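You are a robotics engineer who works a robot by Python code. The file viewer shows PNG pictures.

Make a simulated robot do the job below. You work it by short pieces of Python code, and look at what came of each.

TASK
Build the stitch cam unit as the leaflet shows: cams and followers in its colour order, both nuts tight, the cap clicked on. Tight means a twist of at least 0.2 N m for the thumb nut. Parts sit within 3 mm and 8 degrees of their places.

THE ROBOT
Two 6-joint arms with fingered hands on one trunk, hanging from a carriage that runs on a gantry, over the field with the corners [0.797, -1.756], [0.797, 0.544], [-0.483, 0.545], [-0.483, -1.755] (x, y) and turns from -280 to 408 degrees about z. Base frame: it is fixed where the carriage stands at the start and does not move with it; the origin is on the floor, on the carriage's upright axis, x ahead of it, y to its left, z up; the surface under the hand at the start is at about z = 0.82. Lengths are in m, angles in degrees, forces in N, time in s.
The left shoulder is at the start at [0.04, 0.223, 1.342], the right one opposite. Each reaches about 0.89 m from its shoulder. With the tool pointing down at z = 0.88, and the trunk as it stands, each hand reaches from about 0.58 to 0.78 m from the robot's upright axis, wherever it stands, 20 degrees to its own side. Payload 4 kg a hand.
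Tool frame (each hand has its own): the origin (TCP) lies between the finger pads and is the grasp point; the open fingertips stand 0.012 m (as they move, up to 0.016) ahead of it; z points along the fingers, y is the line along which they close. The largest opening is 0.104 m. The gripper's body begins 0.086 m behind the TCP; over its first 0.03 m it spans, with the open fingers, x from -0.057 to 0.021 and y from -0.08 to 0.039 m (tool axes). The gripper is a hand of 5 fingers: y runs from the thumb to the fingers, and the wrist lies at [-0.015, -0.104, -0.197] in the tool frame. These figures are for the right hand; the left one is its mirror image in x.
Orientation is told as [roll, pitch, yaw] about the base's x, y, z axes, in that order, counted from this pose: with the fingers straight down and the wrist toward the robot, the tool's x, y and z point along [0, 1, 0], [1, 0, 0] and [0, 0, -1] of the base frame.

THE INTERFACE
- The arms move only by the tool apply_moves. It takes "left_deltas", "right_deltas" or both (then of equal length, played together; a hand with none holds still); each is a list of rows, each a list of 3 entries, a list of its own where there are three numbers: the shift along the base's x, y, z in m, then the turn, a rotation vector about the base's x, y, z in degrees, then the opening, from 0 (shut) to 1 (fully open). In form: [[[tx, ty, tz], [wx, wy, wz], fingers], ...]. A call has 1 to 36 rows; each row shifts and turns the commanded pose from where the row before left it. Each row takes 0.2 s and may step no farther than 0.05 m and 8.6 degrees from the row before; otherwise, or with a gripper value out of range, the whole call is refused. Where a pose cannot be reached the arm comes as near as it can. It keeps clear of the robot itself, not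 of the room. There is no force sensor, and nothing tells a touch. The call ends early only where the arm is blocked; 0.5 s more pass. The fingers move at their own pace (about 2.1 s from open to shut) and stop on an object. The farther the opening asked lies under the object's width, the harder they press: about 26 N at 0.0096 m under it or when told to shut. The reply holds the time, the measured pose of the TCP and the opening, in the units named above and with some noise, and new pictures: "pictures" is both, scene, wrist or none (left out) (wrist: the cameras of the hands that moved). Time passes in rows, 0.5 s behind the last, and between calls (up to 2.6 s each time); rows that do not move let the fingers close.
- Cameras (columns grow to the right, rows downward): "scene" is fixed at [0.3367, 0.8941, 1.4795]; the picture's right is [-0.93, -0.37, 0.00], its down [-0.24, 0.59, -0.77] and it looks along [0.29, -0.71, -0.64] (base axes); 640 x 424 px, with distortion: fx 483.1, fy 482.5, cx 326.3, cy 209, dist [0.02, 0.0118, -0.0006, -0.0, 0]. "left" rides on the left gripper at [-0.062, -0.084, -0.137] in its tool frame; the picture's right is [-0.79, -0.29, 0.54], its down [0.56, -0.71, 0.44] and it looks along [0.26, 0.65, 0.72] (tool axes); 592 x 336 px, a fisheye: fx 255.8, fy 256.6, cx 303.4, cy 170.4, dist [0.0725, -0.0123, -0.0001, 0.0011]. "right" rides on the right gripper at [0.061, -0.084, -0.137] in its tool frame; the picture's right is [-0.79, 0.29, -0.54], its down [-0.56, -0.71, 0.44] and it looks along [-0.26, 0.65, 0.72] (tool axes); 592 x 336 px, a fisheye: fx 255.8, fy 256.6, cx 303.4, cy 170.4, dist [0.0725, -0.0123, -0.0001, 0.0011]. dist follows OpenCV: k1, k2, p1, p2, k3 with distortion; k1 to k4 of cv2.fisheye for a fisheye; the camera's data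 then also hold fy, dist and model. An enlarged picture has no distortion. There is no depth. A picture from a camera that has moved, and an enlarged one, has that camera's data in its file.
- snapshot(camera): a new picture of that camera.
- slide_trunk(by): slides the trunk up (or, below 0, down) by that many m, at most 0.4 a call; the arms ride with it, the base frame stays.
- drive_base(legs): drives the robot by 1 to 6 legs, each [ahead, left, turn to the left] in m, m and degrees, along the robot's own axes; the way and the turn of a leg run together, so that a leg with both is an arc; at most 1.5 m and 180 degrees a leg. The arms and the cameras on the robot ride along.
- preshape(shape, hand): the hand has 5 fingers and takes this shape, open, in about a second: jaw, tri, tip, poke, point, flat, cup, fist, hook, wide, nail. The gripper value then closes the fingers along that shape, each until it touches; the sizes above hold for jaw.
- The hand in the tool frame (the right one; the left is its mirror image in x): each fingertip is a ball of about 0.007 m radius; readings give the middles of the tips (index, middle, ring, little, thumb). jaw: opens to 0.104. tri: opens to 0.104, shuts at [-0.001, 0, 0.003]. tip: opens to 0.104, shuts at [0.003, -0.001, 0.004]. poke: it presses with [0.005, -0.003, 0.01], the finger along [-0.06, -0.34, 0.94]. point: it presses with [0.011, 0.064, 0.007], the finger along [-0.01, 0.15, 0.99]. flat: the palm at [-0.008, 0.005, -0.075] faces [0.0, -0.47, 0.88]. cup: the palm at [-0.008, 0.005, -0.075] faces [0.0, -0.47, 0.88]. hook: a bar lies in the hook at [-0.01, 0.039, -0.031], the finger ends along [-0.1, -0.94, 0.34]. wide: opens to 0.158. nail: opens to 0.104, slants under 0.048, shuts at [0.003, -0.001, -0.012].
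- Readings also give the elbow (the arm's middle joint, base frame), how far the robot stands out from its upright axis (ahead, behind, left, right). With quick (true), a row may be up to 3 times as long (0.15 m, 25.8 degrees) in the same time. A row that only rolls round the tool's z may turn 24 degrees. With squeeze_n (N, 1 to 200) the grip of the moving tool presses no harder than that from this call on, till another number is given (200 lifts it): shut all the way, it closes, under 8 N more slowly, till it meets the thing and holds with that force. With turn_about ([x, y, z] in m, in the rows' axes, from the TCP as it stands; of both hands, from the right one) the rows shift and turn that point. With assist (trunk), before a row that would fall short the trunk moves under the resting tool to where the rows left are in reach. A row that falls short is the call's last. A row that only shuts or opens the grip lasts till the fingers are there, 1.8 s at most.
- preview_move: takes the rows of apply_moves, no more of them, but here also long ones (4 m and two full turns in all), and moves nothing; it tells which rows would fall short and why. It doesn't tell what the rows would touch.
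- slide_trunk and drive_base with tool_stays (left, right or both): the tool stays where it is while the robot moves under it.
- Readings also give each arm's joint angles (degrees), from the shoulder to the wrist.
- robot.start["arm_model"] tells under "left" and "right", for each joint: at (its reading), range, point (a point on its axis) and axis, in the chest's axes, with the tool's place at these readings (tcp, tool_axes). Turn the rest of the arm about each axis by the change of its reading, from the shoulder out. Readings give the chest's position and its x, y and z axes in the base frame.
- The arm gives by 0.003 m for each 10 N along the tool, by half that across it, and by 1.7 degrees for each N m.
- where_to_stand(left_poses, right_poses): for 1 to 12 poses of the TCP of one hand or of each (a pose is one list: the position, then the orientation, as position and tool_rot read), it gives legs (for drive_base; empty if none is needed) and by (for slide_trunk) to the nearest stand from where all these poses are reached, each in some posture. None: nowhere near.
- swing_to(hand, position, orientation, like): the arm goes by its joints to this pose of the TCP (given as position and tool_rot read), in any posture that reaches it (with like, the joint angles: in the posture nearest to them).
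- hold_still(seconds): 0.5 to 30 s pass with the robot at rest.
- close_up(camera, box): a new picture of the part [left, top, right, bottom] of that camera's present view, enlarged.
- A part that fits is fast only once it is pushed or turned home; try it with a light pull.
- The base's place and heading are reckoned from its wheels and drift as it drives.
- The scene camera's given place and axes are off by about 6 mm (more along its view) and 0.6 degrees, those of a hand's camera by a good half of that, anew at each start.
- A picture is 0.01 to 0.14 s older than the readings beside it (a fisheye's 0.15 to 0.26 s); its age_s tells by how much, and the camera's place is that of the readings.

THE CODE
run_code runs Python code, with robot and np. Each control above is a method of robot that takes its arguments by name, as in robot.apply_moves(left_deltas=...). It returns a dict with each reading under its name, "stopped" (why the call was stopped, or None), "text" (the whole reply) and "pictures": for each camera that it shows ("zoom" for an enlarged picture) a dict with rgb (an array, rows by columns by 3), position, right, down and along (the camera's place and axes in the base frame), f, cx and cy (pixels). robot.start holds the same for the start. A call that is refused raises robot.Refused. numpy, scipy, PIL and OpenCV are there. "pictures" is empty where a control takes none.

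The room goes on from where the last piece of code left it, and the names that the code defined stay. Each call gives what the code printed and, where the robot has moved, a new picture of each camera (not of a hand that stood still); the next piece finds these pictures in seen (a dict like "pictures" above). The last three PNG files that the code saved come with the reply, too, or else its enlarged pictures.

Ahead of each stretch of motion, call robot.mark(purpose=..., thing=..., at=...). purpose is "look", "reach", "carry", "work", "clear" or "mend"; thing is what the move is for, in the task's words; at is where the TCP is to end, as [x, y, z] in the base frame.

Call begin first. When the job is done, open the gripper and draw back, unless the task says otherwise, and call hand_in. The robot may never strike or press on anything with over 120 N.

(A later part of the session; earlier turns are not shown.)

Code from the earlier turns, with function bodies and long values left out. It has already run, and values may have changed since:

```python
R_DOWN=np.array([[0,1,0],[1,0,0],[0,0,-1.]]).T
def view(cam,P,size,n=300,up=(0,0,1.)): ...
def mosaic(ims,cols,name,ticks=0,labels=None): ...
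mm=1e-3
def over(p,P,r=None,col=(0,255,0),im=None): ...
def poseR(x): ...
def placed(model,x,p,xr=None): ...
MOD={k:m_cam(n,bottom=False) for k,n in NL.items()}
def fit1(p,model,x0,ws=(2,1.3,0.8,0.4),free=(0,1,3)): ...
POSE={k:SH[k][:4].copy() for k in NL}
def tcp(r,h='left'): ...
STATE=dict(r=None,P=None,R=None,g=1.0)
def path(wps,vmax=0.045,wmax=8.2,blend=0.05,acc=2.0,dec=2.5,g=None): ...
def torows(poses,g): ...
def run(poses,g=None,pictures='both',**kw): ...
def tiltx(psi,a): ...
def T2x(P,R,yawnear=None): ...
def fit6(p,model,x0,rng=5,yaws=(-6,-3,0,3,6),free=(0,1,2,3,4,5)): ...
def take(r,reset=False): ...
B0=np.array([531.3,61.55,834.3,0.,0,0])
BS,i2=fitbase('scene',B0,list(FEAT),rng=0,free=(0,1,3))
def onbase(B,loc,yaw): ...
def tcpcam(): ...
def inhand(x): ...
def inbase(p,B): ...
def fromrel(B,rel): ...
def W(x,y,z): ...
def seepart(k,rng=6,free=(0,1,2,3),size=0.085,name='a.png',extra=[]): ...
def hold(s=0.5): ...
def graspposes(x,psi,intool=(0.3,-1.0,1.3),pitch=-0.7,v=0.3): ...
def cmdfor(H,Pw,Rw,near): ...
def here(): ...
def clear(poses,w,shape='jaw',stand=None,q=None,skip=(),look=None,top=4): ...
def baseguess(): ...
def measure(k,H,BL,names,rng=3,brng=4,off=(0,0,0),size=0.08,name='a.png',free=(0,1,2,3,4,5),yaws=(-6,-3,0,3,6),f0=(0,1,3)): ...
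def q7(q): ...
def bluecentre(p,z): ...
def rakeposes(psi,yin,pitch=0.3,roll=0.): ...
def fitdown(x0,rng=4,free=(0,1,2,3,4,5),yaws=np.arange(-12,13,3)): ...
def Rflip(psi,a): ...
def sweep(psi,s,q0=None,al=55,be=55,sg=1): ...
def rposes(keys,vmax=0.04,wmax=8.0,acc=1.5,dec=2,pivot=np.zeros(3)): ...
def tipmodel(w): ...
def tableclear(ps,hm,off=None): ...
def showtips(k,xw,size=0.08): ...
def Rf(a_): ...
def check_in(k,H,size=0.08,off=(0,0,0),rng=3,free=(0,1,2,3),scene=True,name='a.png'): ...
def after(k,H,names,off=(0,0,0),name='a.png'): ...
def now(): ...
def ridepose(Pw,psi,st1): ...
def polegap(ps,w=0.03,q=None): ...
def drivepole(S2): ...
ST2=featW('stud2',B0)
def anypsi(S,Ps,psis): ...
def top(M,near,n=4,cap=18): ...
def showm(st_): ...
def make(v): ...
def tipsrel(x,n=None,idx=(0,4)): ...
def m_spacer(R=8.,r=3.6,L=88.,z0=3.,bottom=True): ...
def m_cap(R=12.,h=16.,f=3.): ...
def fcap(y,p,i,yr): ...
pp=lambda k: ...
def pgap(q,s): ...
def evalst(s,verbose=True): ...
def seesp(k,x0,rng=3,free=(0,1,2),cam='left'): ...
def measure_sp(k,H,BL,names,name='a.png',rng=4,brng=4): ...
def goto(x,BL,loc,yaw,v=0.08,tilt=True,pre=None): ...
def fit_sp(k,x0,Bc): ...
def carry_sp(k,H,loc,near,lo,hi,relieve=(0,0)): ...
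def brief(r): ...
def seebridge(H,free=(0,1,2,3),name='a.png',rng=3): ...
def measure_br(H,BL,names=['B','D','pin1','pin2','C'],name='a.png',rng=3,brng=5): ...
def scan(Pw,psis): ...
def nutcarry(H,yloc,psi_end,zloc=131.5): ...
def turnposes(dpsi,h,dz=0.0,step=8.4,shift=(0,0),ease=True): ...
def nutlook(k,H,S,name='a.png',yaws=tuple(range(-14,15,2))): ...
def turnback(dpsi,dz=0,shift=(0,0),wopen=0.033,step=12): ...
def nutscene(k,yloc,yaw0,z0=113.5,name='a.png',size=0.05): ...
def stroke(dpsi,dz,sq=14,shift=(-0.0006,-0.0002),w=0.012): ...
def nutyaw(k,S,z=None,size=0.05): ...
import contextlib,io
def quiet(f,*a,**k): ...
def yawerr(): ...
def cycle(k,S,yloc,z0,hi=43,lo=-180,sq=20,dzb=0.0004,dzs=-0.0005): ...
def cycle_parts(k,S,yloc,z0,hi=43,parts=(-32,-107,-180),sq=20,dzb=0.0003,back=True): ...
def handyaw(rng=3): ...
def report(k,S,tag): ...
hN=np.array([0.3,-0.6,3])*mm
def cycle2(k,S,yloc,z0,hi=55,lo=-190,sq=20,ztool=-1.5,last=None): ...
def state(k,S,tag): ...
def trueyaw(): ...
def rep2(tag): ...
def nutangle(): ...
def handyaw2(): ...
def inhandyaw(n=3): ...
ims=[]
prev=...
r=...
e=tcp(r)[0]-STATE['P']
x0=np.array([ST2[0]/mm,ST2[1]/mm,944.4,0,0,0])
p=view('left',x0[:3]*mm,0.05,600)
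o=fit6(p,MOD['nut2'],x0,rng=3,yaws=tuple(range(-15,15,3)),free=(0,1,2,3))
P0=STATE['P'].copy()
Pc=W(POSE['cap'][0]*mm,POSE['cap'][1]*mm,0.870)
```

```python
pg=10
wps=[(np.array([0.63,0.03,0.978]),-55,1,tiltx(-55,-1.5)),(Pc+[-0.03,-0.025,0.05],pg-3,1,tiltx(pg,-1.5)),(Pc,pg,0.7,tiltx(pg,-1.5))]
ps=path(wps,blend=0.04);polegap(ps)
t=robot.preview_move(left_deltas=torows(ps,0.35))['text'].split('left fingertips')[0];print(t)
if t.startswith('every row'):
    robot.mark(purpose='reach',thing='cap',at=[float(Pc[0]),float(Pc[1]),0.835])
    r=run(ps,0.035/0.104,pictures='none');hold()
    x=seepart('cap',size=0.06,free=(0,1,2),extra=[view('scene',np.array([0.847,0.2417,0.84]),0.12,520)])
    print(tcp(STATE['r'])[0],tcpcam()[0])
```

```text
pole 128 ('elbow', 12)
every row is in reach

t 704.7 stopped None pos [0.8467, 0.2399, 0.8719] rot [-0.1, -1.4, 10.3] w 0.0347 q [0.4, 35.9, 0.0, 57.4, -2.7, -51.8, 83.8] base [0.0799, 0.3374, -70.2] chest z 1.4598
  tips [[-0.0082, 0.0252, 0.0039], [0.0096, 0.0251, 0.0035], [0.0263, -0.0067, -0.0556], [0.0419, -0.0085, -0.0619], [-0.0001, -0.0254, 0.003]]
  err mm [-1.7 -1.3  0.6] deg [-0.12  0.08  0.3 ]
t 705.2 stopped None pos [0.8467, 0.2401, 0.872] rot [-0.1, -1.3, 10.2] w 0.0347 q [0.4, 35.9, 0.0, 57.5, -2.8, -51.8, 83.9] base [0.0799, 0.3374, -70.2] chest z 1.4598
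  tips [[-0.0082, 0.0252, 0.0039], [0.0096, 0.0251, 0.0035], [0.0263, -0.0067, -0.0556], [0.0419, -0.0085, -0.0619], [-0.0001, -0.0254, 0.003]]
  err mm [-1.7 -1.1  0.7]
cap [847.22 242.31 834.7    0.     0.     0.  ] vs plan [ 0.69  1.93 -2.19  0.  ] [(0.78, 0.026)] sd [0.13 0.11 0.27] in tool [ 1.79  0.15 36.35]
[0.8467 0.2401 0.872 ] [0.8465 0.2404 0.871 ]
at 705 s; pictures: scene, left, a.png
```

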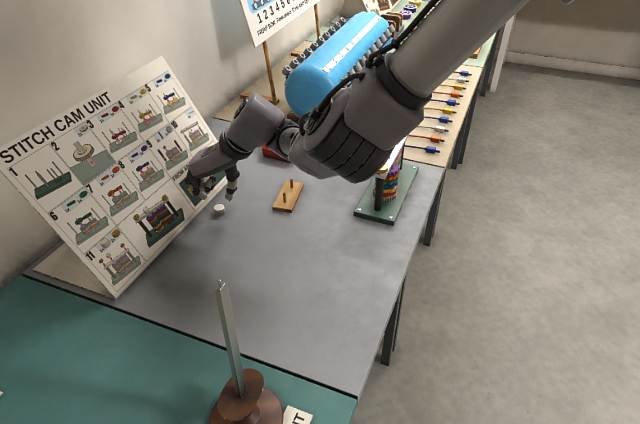

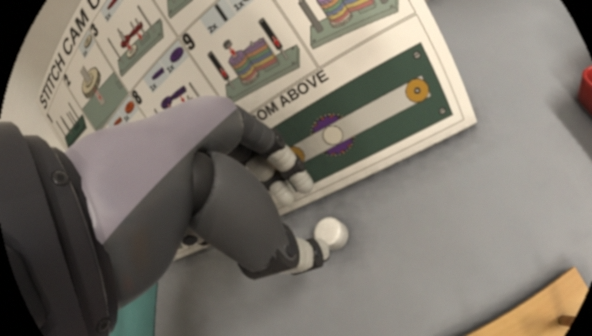

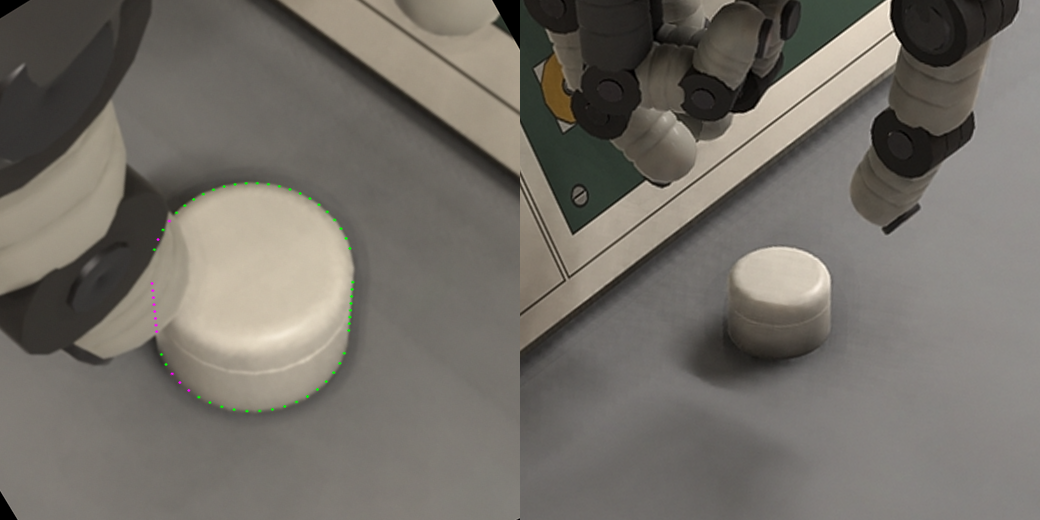

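```python
ps,H=graspposes(x,10,intool=(0.6,-1.0,-1.3),pitch=-1.5,v=0.25)
print([np.round(p[0]*1000,1) for p in ps]);clear(ps,0.035,'tri')
robot.mark(purpose='reach',thing='cap',at=[float(v) for v in ps[-1][0]])
n=len(ps)
r=run(ps+[ps[-1]]*4,[0.032/0.104]*(n+1)+[0.011/0.104]*3,pictures='none',squeeze_n=10)
hold()
x,H=check_in('cap',H,size=0.06,free=(0,1,2))
```

```text
grasp delta [  1.8   1.5 -37.6] -0.2
[array([849.1, 241.8, 865. ]), array([850.1, 242.6, 853.4]), array([850.2, 242.7, 843.4]), array([850.2, 242.7, 836.1]), array([850.2, 242.7, 833.7])]
rows 5 margin 40@4 dq 4 err 0.0000 q [  7.  32.  42.  -8. -42.  84.] | fingers-leaflet 8@4, palm-leaflet 49@4, thumb-leaflet 56@4, thumb-pegs 89@4
t 708.0 stopped None pos [0.8494, 0.2421, 0.8344] rot [-0.1, -1.3, 10.2] w 0.0186 q [6.8, 32.4, 0.0, 42.7, -8.0, -42.5, 84.3] base [0.0799, 0.3374, -70.2] chest z 1.4598
  tips [[-0.0066, 0.0162, 0.0044], [0.0099, 0.0151, 0.0038], [0.0274, -0.0072, -0.0632], [0.0418, -0.0083, -0.0677], [-0.0001, -0.0168, 0.0035]]
  err mm [-0.8 -0.6  0.7] deg [-0.17  0.29  0.4 ]
t 708.5 stopped None pos [0.8494, 0.242, 0.8344] rot [-0.1, -1.3, 10.2] w 0.0186 q [6.8, 32.4, 0.0, 42.7, -8.0, -42.5, 84.3] base [0.0799, 0.3374, -70.2] chest z 1.4598
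  tips [[-0.0066, 0.0162, 0.0044], [0.0099, 0.0151, 0.0038], [0.0266, -0.0054, -0.0662], [0.0432, -0.0077, -0.0703], [-0.0001, -0.0168, 0.0035]]
  err mm [-0.8 -0.7  0.7]
cap held [850.28 244.09 832.2   -1.73  -0.1    0.14] [(0.6, 0.051)] sd [0.22 0.17 0.36] in tool [1.55 3.59 1.91]
   yaw in hand -12.0 tilt [0.  1.5]
at 709 s; pictures: scene, left, a.png
```

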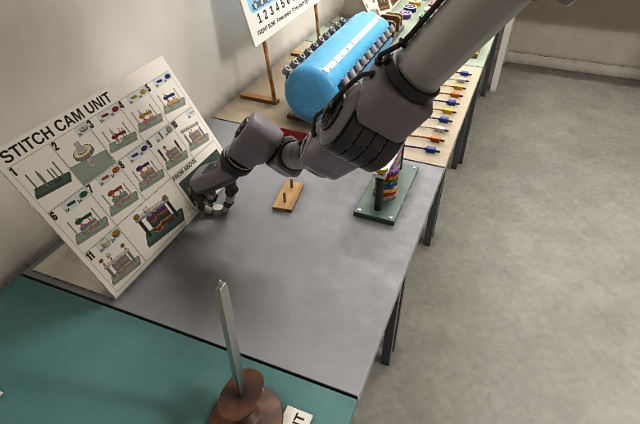

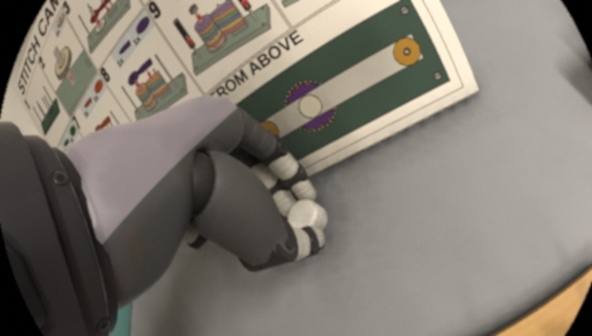

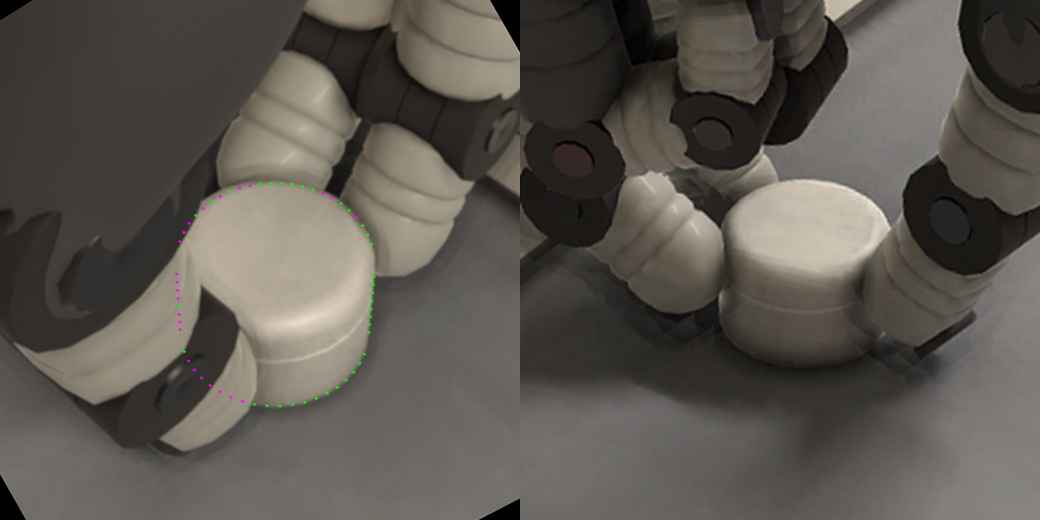

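```python
H=(np.array([0.3,1.2,-1.3])*mm,H[1]);yh=T2x(H[0],R_DOWN@H[1],0)[3]
Pt,psit,tlt=cmdfor(H,*onbase(B0,(0,0,130.0),12+yh),12)
P0=STATE['P'].copy();d=(Pt-P0)*[1,1,0];u=d/np.linalg.norm(d)
wps=[(P0+[0,0,0.045]+u*0.012,STATE['psi'],0.7,here()),(Pt-u*0.13+[0,0,0.004],psit,1,tlt),(Pt-u*0.015+[0,0,0.008],psit,1,tlt),(Pt,psit,0.4,tlt)]
ps=path(wps,vmax=0.04,blend=0.03)
clear(ps,0.02,'tri',top=6);polegap(ps)
t=robot.preview_move(left_deltas=torows(ps,STATE['g']))['text'].split('left fingertips')[0];print(t)
if t.startswith('every row'):
    robot.mark(purpose='carry',thing='cap',at=[float(v) for v in ps[-1][0]])
    r=run(ps,pictures='none');hold()
    N3=['B','D','stud2','C']
    x,H,BL,rel=measure('cap',H,baseguess(),N3,size=0.06,brng=5,yaws=(0,),free=(0,1,2,4,5),f0=(0,1))
```

```text
rows 14 margin 16@13 dq 11 err 0.0000 q [  2.  -7.  94. -45. -89.  80.] | thumb-shaft 14@12, fingers-shaft 15@13, fingers-leaflet 19@0, fingers-stud1 38@13, thumb-stud1 38@10, thumb-pegs 42@4
pole 142 ('elbow', 3)
every row is in reach

t 711.7 stopped None pos [0.5304, 0.058, 0.9652] rot [0.3, -1.5, 12.5] w 0.0178 q [1.8, -7.6, 0.0, 93.9, -45.8, -89.8, 80.3] base [0.0799, 0.3374, -70.2] chest z 1.4598
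  tips [[-0.0066, 0.0162, 0.0044], [0.0099, 0.0151, 0.0038], [0.0269, -0.0033, -0.0662], [0.0436, -0.0067, -0.0697], [-0.0001, -0.0168, 0.0035]]
  err mm [-1.1 -2.4  1. ] deg [0.29 0.06 0.49]
t 712.2 stopped None pos [0.5305, 0.0583, 0.9652] rot [0.3, -1.5, 12.5] w 0.0178 q [1.8, -7.5, 0.0, 94.0, -45.7, -89.8, 80.2] base [0.0799, 0.3374, -70.2] chest z 1.4598
  tips [[-0.0066, 0.0162, 0.0044], [0.0099, 0.0151, 0.0038], [0.0269, -0.0033, -0.0662], [0.0436, -0.0067, -0.0697], [-0.0001, -0.0168, 0.0035]]
  err mm [-1.  -2.1  1. ]
left base [530.75  62.15 833.24   0.11   0.16   0.08] sd [0.05 0.03 0.13 0.02 0.03 0.05] {'B': 0.8, 'D': 1.0, 'stud2': 0.56, 'C': 0.15}
hand [  0.12  -1.26 131.34   0.39   0.03   0.05] [(0.6, 0.09)] scene [  0.23  -3.09 131.34   0.39   0.03   0.05] [(0.77, 0.067)] tri [ -0.19  -1.71 132.12] gap 0.26
cap JOINT rel [ -0.73  -1.66 132.3    0.39   0.06  -3.73] [(0.47, 0.058), (0.73, 0.066)] sd [0.08 0.06 0.03 0.32 0.46] in tool [-0.06  0.19 -2.29]
at 712 s; pictures: scene, left, a.png
```

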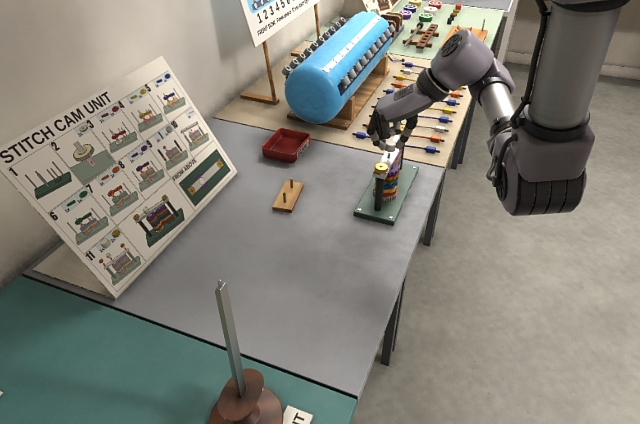

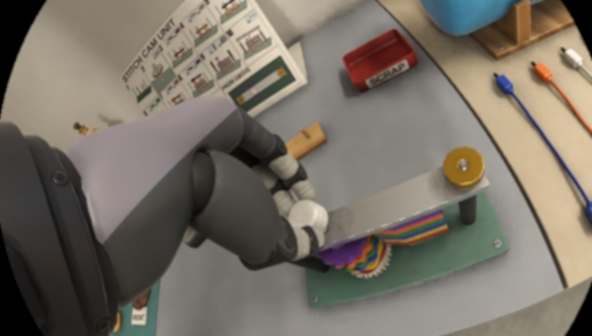

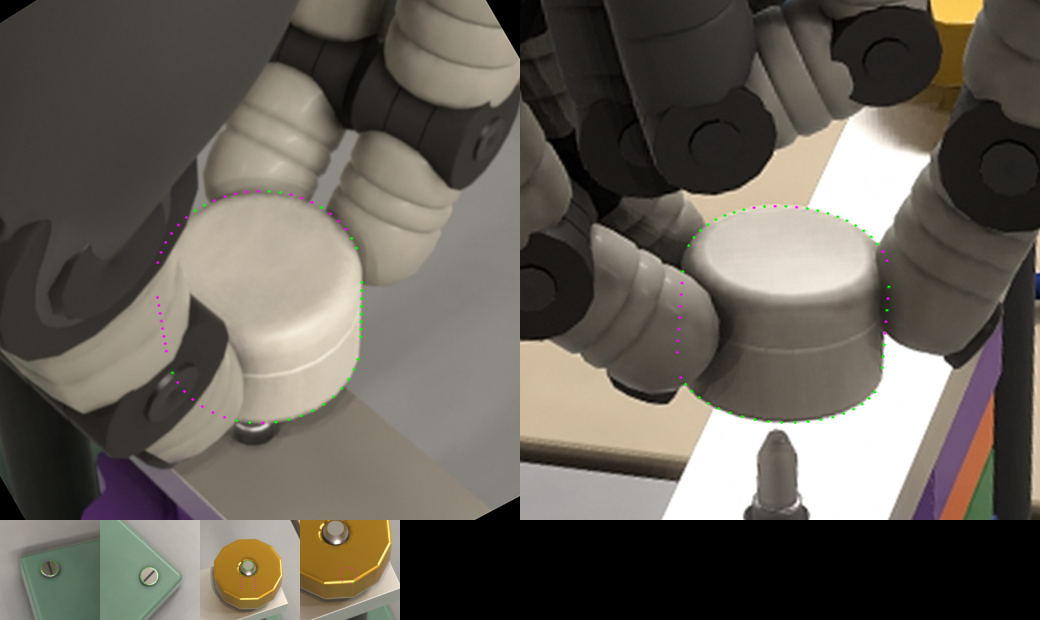

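```python
def fitcap(rel,BL,free=(0,1,2,4,5),name='a.png'):
    pl=inbase(view('left',fromrel(BL,rel)[:3]*mm-[0,0,0.008],0.042,800),BL)
    pa=inbase(view('scene',fromrel(BS,rel)[:3]*mm-[0,0,0.010],0.046,800),BS)
    outs=[]
    for t in (rel[5],0,-2):
        r0=rel.copy();r0[5]=t
        outs.append(fit1([pl,pa],MOD['cap'],r0,ws=(1.0,0.7,0.5,0.35,0.3),free=free))
        print(np.round(outs[-1][0],2),outs[-1][1])
    o=max(outs,key=lambda o:sum(i[0] for i in o[1]))
    mosaic([over(p,placed(MOD['cap'],o[0],p)[0],r_) for p,r_ in zip((pl,pa),o[2])],2,name)
    print('bottom centre',np.round(o[0][:3]+poseR(o[0])@np.array([0,0,-15.7]),2))
    return o[0]
rel2=fitcap(rel,BL)
```

```text
[ -0.68  -1.68 132.21   0.39  -0.11  -3.02] [(0.63, 0.059), (0.77, 0.08)]
[ -0.68  -1.68 132.21   0.39  -0.11  -3.02] [(0.63, 0.059), (0.78, 0.08)]
[ -0.68  -1.68 132.21   0.39  -0.11  -3.01] [(0.63, 0.059), (0.78, 0.08)]
bottom centre [  0.15  -1.71 116.53]
at 712 s; pictures: a.png
```

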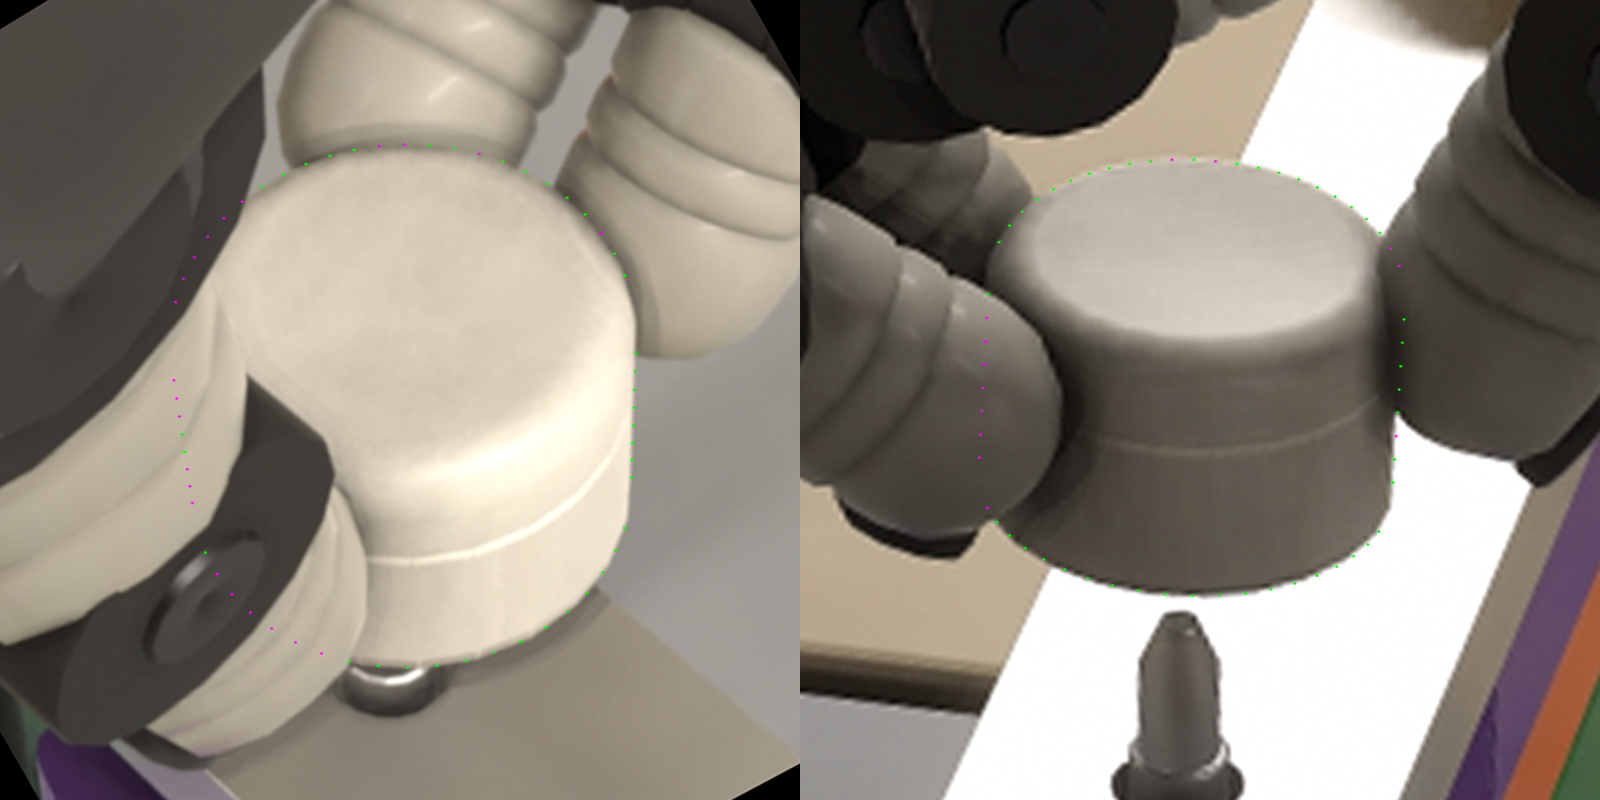

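```python
r0=rel2.copy();r0[4:]=0
pl=inbase(view('left',fromrel(BL,r0)[:3]*mm-[0,0,0.008],0.042,800),BL)
pa=inbase(view('scene',fromrel(BS,r0)[:3]*mm-[0,0,0.010],0.046,800),BS)
o=fit1([pl,pa],MOD['cap'],r0,ws=(1.0,0.7,0.5,0.35,0.3),free=(0,1,2));print(np.round(o[0],2),o[1])
rel=o[0].copy();rel[5]=-0.7;x=fromrel(BL,rel);H=inhand(x);print(H[0]/mm)
ps=goto(x,BL,(0,0,118.5),rel[3],v=0.08,pre=5.0)
robot.mark(purpose='carry',thing='cap',at=[float(v) for v in ps[-1][0]])
r=run(ps,pictures='none');hold()
x,H,BL,rel=measure('cap',H,BL,['B','D','stud2'],size=0.06,brng=4,yaws=(0,),free=(0,1,2),f0=(0,1))
```

```text
[ -0.27  -1.72 132.14   0.39   0.     0.  ] [(0.62, 0.07), (0.7, 0.058)]
[-0.2171  0.6168 -2.1196]
delta [  0.2   1.8 -13.6] 0.0 [-0.   0.7  0. ]
t 713.4 stopped None pos [0.5304, 0.0626, 0.9505] rot [0.1, -1.0, 12.5] w 0.0179 q [1.1, -7.0, 0.0, 92.4, -44.6, -88.2, 81.8] base [0.0799, 0.3374, -70.2] chest z 1.4598
  tips [[-0.0066, 0.0162, 0.0044], [0.0099, 0.0151, 0.0038], [0.0269, -0.0033, -0.0662], [0.0436, -0.0067, -0.0697], [-0.0001, -0.0168, 0.0035]]
  err mm [-1.3  0.4 -0.1] deg [-0.   -0.19  0.48]
t 713.9 stopped None pos [0.5305, 0.0625, 0.9506] rot [0.1, -1.0, 12.5] w 0.0179 q [1.1, -6.9, 0.0, 92.4, -44.6, -88.2, 81.8] base [0.0799, 0.3374, -70.2] chest z 1.4598
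  tips [[-0.0066, 0.0162, 0.0044], [0.0099, 0.0151, 0.0038], [0.0269, -0.0033, -0.0662], [0.0436, -0.0067, -0.0697], [-0.0001, -0.0168, 0.0035]]
  err mm [-1.2  0.3 -0. ]
left base [530.39  61.78 832.83  -0.04   0.16   0.15] sd [0.03 0.03 0.11 0.02 0.03 0.05] {'B': 0.85, 'D': 1.0, 'stud2': 0.53}
hand [ -0.7    0.75 118.85   0.45  -0.21  -0.37] [(0.55, 0.123)] scene [ -0.01   1.5  118.85   0.45  -0.21  -0.37] [(0.7, 0.106)] tri [ -0.14   1.05 118.43] gap 0.55
cap JOINT rel [ -0.1    0.93 118.43   0.45  -0.21  -0.37] [(0.47, 0.081), (0.7, 0.094)] sd [0.04 0.03 0.03] in tool [-0.36  0.82 -1.69]
at 714 s; pictures: scene, left, a.png
```

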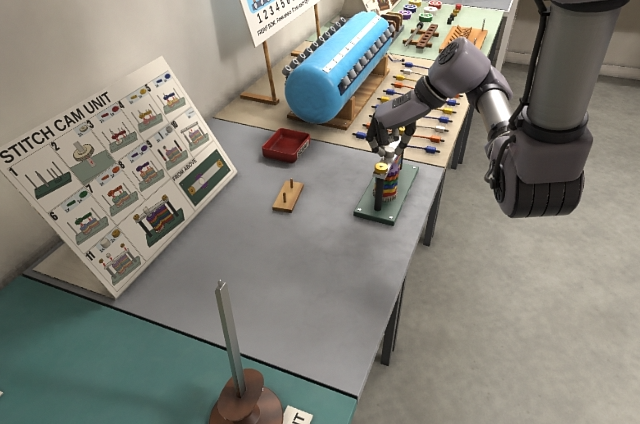

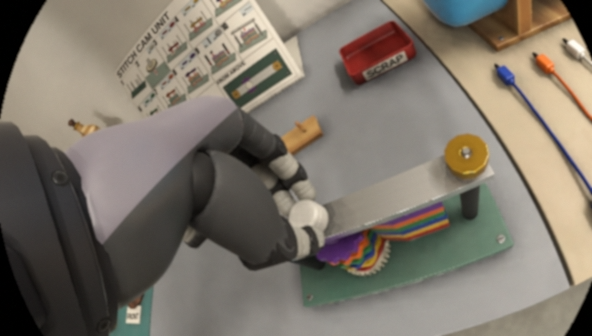

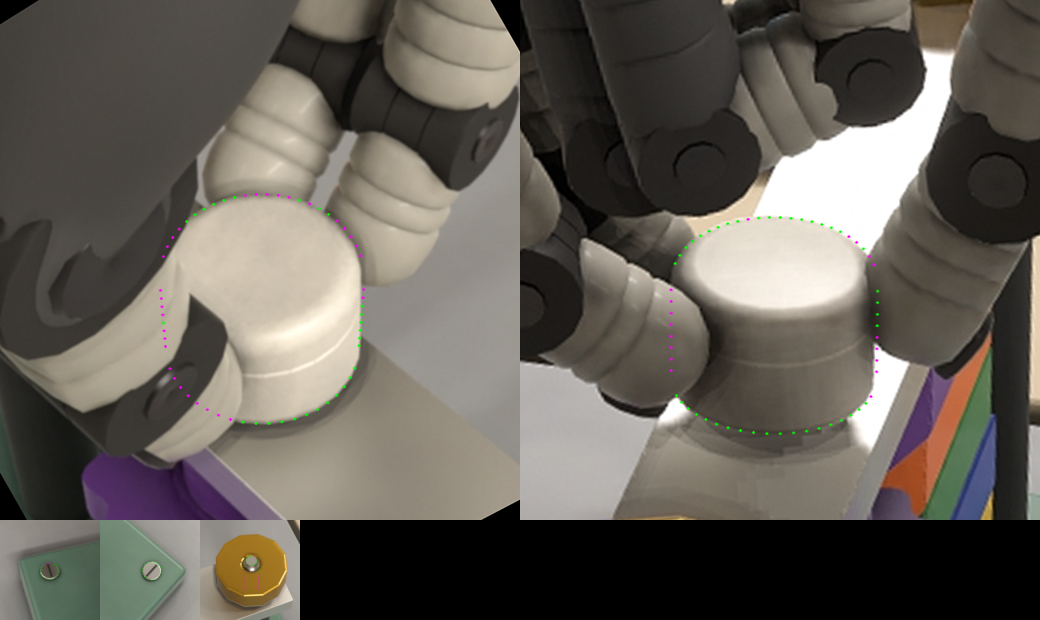

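```python
P0=STATE['P'].copy()
robot.mark(purpose='work',thing='cap',at=[float(P0[0]),float(P0[1]),float(P0[2]-0.0055)])
ps=[(P0+np.array([0.05,-0.6,-1.5])*mm,STATE['R'],STATE['psi']),(P0+np.array([0.1,-0.7,-3.5])*mm,STATE['R'],STATE['psi']),(P0+np.array([0.1,-0.7,-5.5])*mm,STATE['R'],STATE['psi'])]
r=run(ps,0.006/0.104,pictures='none',squeeze_n=20);hold()
x,H,BL,rel=measure('cap',H,BL,['B','D','stud2'],size=0.06,brng=4,yaws=(0,),free=(0,1,2),f0=(0,1))
def capscene(z0,name=None):
    r0=np.array([0,0,z0,0,0,0.]);pa=inbase(view('scene',fromrel(BS,r0)[:3]*mm-[0,0,0.010],0.05,800),BS)
    os_=[fit1(pa,MOD['cap'],r0+[0,0,dz,0,0,0],ws=(1.0,0.7,0.5,0.35,0.3),free=(0,2)) for dz in (-2,-1,0,1,2)]
    o=max(os_,key=lambda o:o[1][0][0]);print('cap by scene',np.round(o[0][:3],2),o[1])
    return o[0],over(pa,placed(MOD['cap'],o[0],pa)[0],o[2][0])
c,im=capscene(rel[2]);mosaic([im],1,'b.png')
```

```text
t 715.0 stopped None pos [0.5318, 0.0615, 0.9475] rot [0.0, -1.1, 12.6] w 0.0173 q [1.2, -6.9, 0.0, 91.8, -44.6, -87.7, 82.3] base [0.0799, 0.3374, -70.2] chest z 1.4599
  tips [[-0.0067, 0.0151, 0.0044], [0.0107, 0.0141, 0.0032], [0.0269, -0.0033, -0.0662], [0.0436, -0.0067, -0.0697], [0.0, -0.0168, 0.0021]]
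  err mm [-0.  -0.   2.4] deg [-0.08 -0.31  0.58]
t 715.5 stopped None pos [0.5317, 0.0616, 0.9475] rot [0.0, -1.1, 12.5] w 0.0161 q [1.1, -6.9, 0.0, 91.9, -44.6, -87.7, 82.3] base [0.0799, 0.3374, -70.2] chest z 1.4598
  tips [[-0.0067, 0.0151, 0.0044], [0.0107, 0.0141, 0.0032], [0.0269, -0.0033, -0.0662], [0.0436, -0.0067, -0.0697], [-0.0001, -0.0145, 0.0019]]
  err mm [-0.1  0.1  2.4]
left base [530.54  61.35 834.13  -0.09   0.14   0.29] sd [0.03 0.03 0.11 0.02 0.03 0.05] {'B': 0.95, 'D': 1.0, 'stud2': 0.53}
hand [  0.57   1.06 115.48   0.44  -0.31  -0.51] [(0.65, 0.065)] scene [  0.8   -0.74 115.48   0.44  -0.31  -0.51] [(0.7, 0.049)] tri [  0.33   0.63 116.26] gap 0.36
cap JOINT rel [  0.18   0.69 116.33   0.44  -0.31  -0.51] [(0.53, 0.037), (0.57, 0.092)] sd [0.04 0.03 0.03] in tool [-0.14  0.89 -2.54]
cap by scene [  0.69   0.   115.88] [(0.78, 0.062)]
at 715 s; pictures: scene, left, a.png, b.png
```

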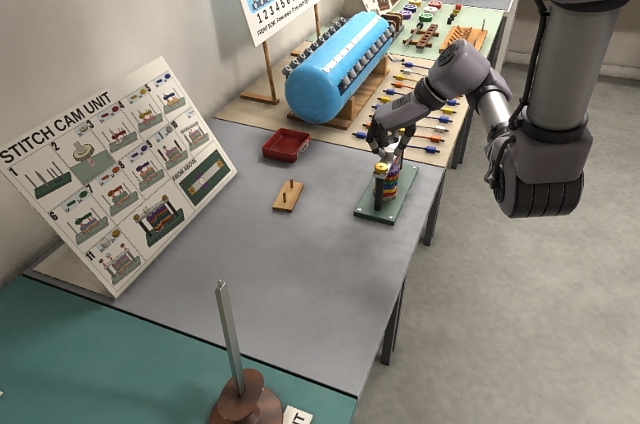

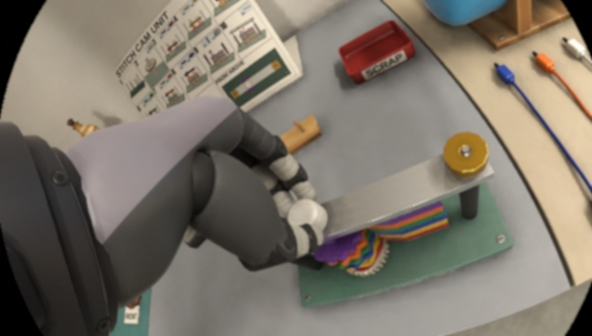

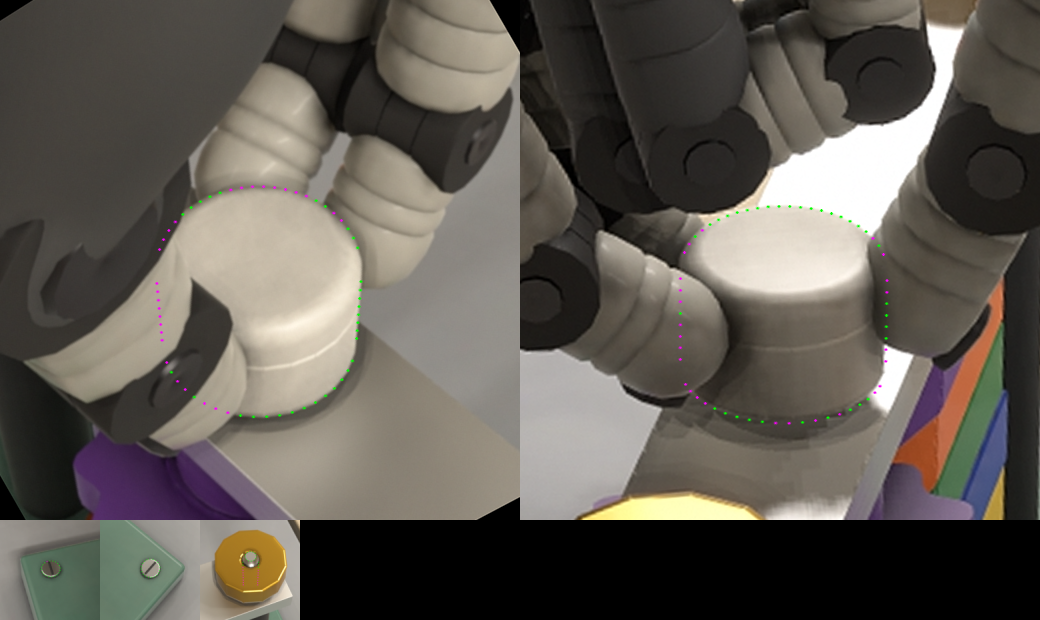

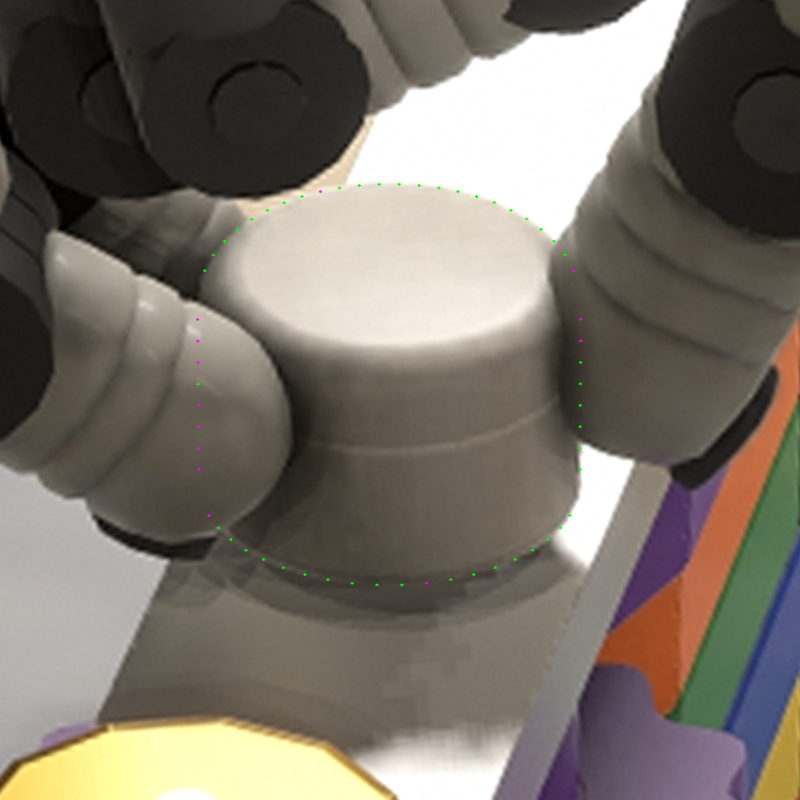

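```python
P0=STATE['P'].copy()
robot.mark(purpose='work',thing='cap',at=[float(P0[0]),float(P0[1]),float(P0[2]-0.0045)])
ps=[(P0+np.array([-0.2,-0.2,-2.2])*mm,STATE['R'],STATE['psi']),(P0+np.array([-0.4,-0.3,-4.5])*mm,STATE['R'],STATE['psi'])]
r=run(ps,pictures='none',squeeze_n=24);hold()
x,H,BL,rel=measure('cap',H,BL,['B','D','stud2'],size=0.06,brng=4,yaws=(0,),free=(0,1,2),f0=(0,1))
c,im=capscene(rel[2]);mosaic([im],1,'b.png')
```

```text
!! clock: 716.0
left_position: [0.532, 0.0614, 0.9469]
left_tool_rot: [-0.1, -1.1, 12.6]
left_gripper_width: 0.016
left_shape: tri
left_fingertips: [[-0.0067, 0.0151, 0.0044], [0.0107, 0.0141, 0.0032], [0.0269, -0.0033, -0.0662], [0.0436, -0.0067, -0.0697], [-0.0001, -0.0145, 0.0019]]
left_joint angles: [1.0, -6.9, 0.0, 91.6, -44.7, -87.4, 82.6]
left_elbow: [0.2728, 0.3276, 1.1197]
right_position: [-0.1372, 0.082, 1.1945]
right_tool_rot: [-171.7, 76.0, 65.9]
right_gripper_width: 0.1037
right_shape: jaw
right_fingertips: [[0.0109, 0.057, 0.0029], [-0.0099, 0.0589, 0.0039], [-0.0305, 0.059, 0.0004], [-0.0545, 0.0557, -0.0183], [-0.0001, -0.0591, 0.0027]]
right_joint angles: [-38.4, 100.0, 0.0, 12
t 716.0 stopped None pos [0.532, 0.0614, 0.9469] rot [-0.1, -1.1, 12.6] w 0.016 q [1.0, -6.9, 0.0, 91.6, -44.7, -87.4, 82.6] base [0.0799, 0.3374, -70.2] chest z 1.4599
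  tips [[-0.0067, 0.0151, 0.0044], [0.0107, 0.0141, 0.0032], [0.0269, -0.0033, -0.0662], [0.0436, -0.0067, -0.0697], [-0.0001, -0.0145, 0.0019]]
  err mm [0.6 0.2 6.3] deg [-0.18 -0.33  0.58]
t 716.5 stopped None pos [0.532, 0.0613, 0.9468] rot [-0.1, -1.1, 12.6] w 0.0158 q [1.0, -6.9, 0.0, 91.6, -44.7, -87.4, 82.6] base [0.0799, 0.3374, -70.2] chest z 1.4598
  tips [[-0.0067, 0.0151, 0.0044], [0.0107, 0.0141, 0.0032], [0.0269, -0.0033, -0.0662], [0.0436, -0.0067, -0.0697], [0.0013, -0.015, 0.0024]]
  err mm [0.6 0.1 6.2]
left base [531.47  60.38 832.97  -0.     0.07   0.16] sd [0.03 0.03 0.11 0.02 0.03 0.05] {'B': 0.95, 'D': 1.0, 'stud2': 0.53}
hand [  1.03   1.4  114.72   0.46  -0.37  -0.57] [(0.6, 0.039)] scene [  0.9   -1.73 114.72   0.46  -0.37  -0.57] [(0.6, 0.094)] tri [  0.29   0.56 116.14] gap 0.17
cap JOINT rel [  0.2    0.72 116.19   0.46  -0.37  -0.57] [(0.62, 0.037), (0.57, 0.144)] sd [0.03 0.03 0.03] in tool [ 0.04  1.17 -4.  ]
cap by scene [  0.65   0.   115.8 ] [(0.6, 0.089)]
at 717 s; pictures: scene, a.png, b.png
```

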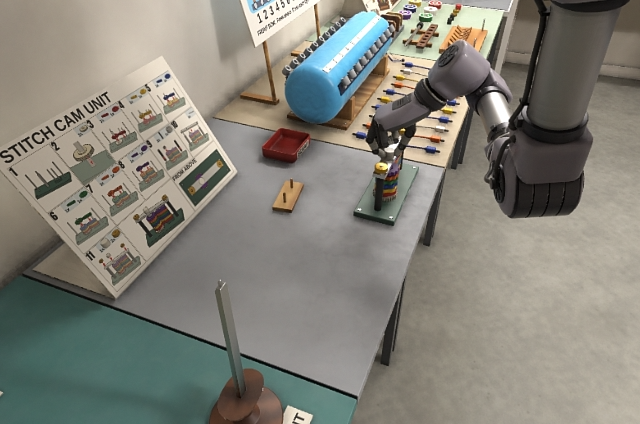

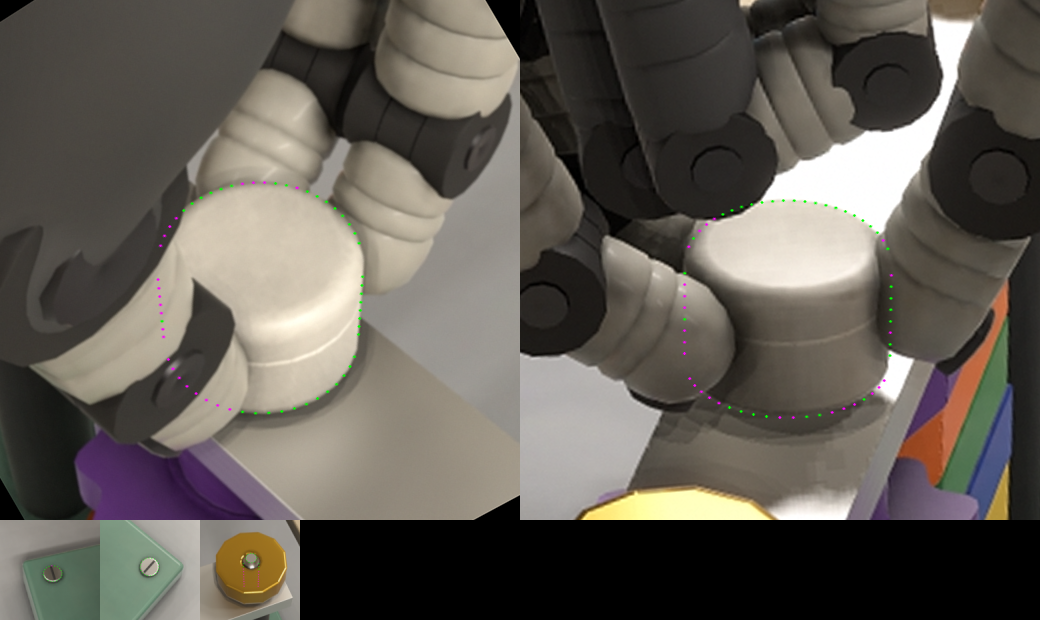

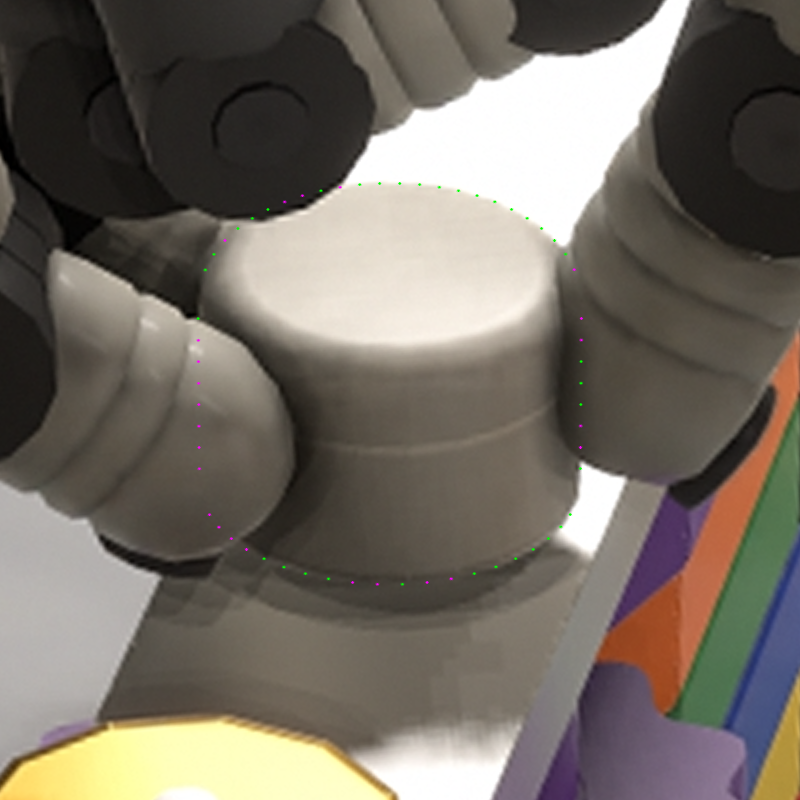

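```python
P0=STATE['P'].copy()
robot.mark(purpose='work',thing='cap',at=[float(P0[0]),float(P0[1]),float(P0[2]-0.004)])
ps=[(P0+np.array([-0.2,-0.2,-2.0])*mm,STATE['R'],STATE['psi']),(P0+np.array([-0.4,-0.4,-4.0])*mm,STATE['R'],STATE['psi'])]
r=quiet(run,ps,0.0,pictures='none',squeeze_n=30) if False else None
with contextlib.redirect_stdout(io.StringIO()):
    r=run(ps,0.0,pictures='none',squeeze_n=30)
brief(r);print('err',np.round((tcp(r)[0]-STATE['P'])/mm,1))
c,im=capscene(115);mosaic([im,view('left',np.array([0.5313,0.0615,0.94]),0.05,800)],2,'b.png')
```

```text
t 717.1 stopped None pos [0.532, 0.0613, 0.9437] rot [-0.1, -1.2, 12.6] w 0.0153 q [1.1, -6.9, 0.0, 90.9, -44.8, -87.0, 83.0] base [0.0799, 0.3374, -70.2] chest z 1.46
  tips [[-0.0066, 0.0143, 0.0026], [0.0102, 0.0131, 0.0025], [0.0269, -0.0033, -0.0662], [0.0436, -0.0067, -0.0697], [0.0013, -0.015, 0.0024]]
err [1.  0.5 7.1]
cap by scene [  0.24   0.   114.94] [(0.6, 0.068)]
at 717 s; pictures: scene, b.png
```

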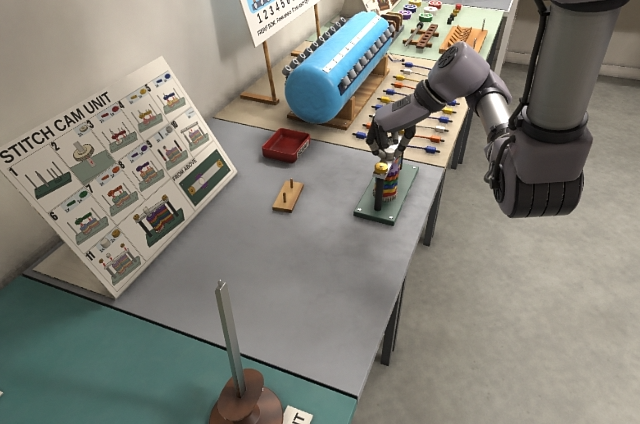

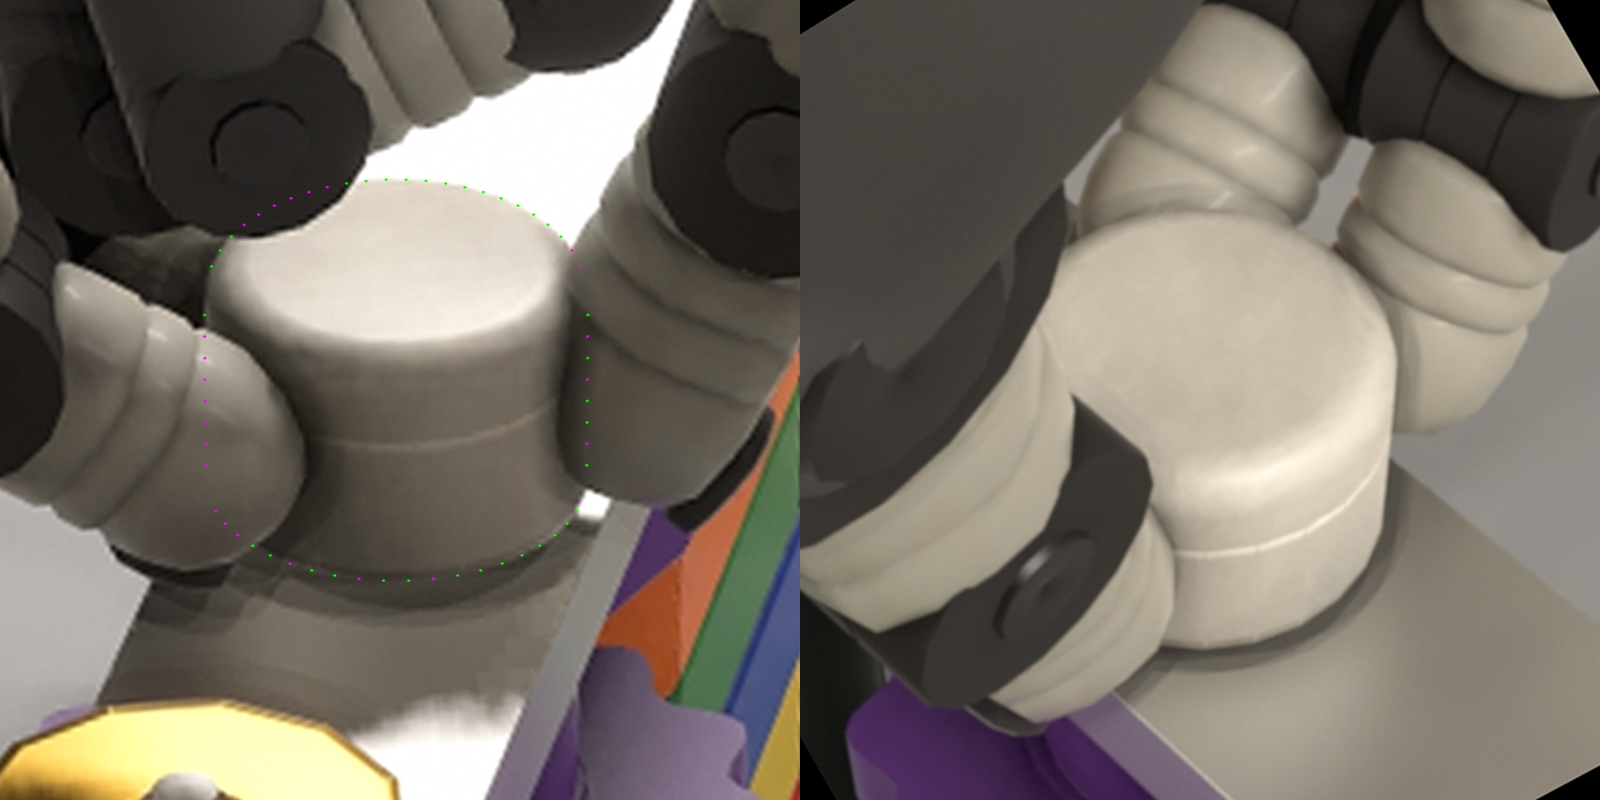

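```python
P0=STATE['P'].copy();z_before=tcp(STATE['r'])[0][2]
robot.mark(purpose='work',thing='cap',at=[float(P0[0]),float(P0[1]),float(P0[2]+0.010)])
ps=[(P0+np.array([0.3,0.2,3.5])*mm,STATE['R'],STATE['psi']),(P0+np.array([0.6,0.4,7.0])*mm,STATE['R'],STATE['psi']),(P0+np.array([0.6,0.4,8.5])*mm,STATE['R'],STATE['psi']),(P0+np.array([0.6,0.4,10.0])*mm,STATE['R'],STATE['psi'])]
with contextlib.redirect_stdout(io.StringIO()):
    r=run(ps,0.011/0.104,pictures='none',squeeze_n=8)
brief(r);print('err',np.round((tcp(r)[0]-STATE['P'])/mm,1),'hand rose',round((tcp(r)[0][2]-z_before)/mm,1))
c,im=capscene(115.5);mosaic([im,view('left',np.array([0.5313,0.0615,0.94]),0.05,800)],2,'b.png')
```

```text
t 718.4 stopped None pos [0.5308, 0.0613, 0.9471] rot [0.1, -1.0, 12.4] w 0.0163 q [1.1, -6.9, 0.0, 91.7, -44.6, -87.7, 82.3] base [0.0799, 0.3374, -70.2] chest z 1.4597
  tips [[-0.0066, 0.0157, 0.004], [0.0104, 0.0138, 0.0038], [0.0269, -0.0033, -0.0662], [0.0436, -0.0067, -0.0697], [0.0001, -0.0165, 0.0037]]
err [-0.8  0.1  0.5] hand rose 3.4
cap by scene [  0.21   0.   114.92] [(0.8, 0.065)]
at 718 s; pictures: scene, left, b.png
```

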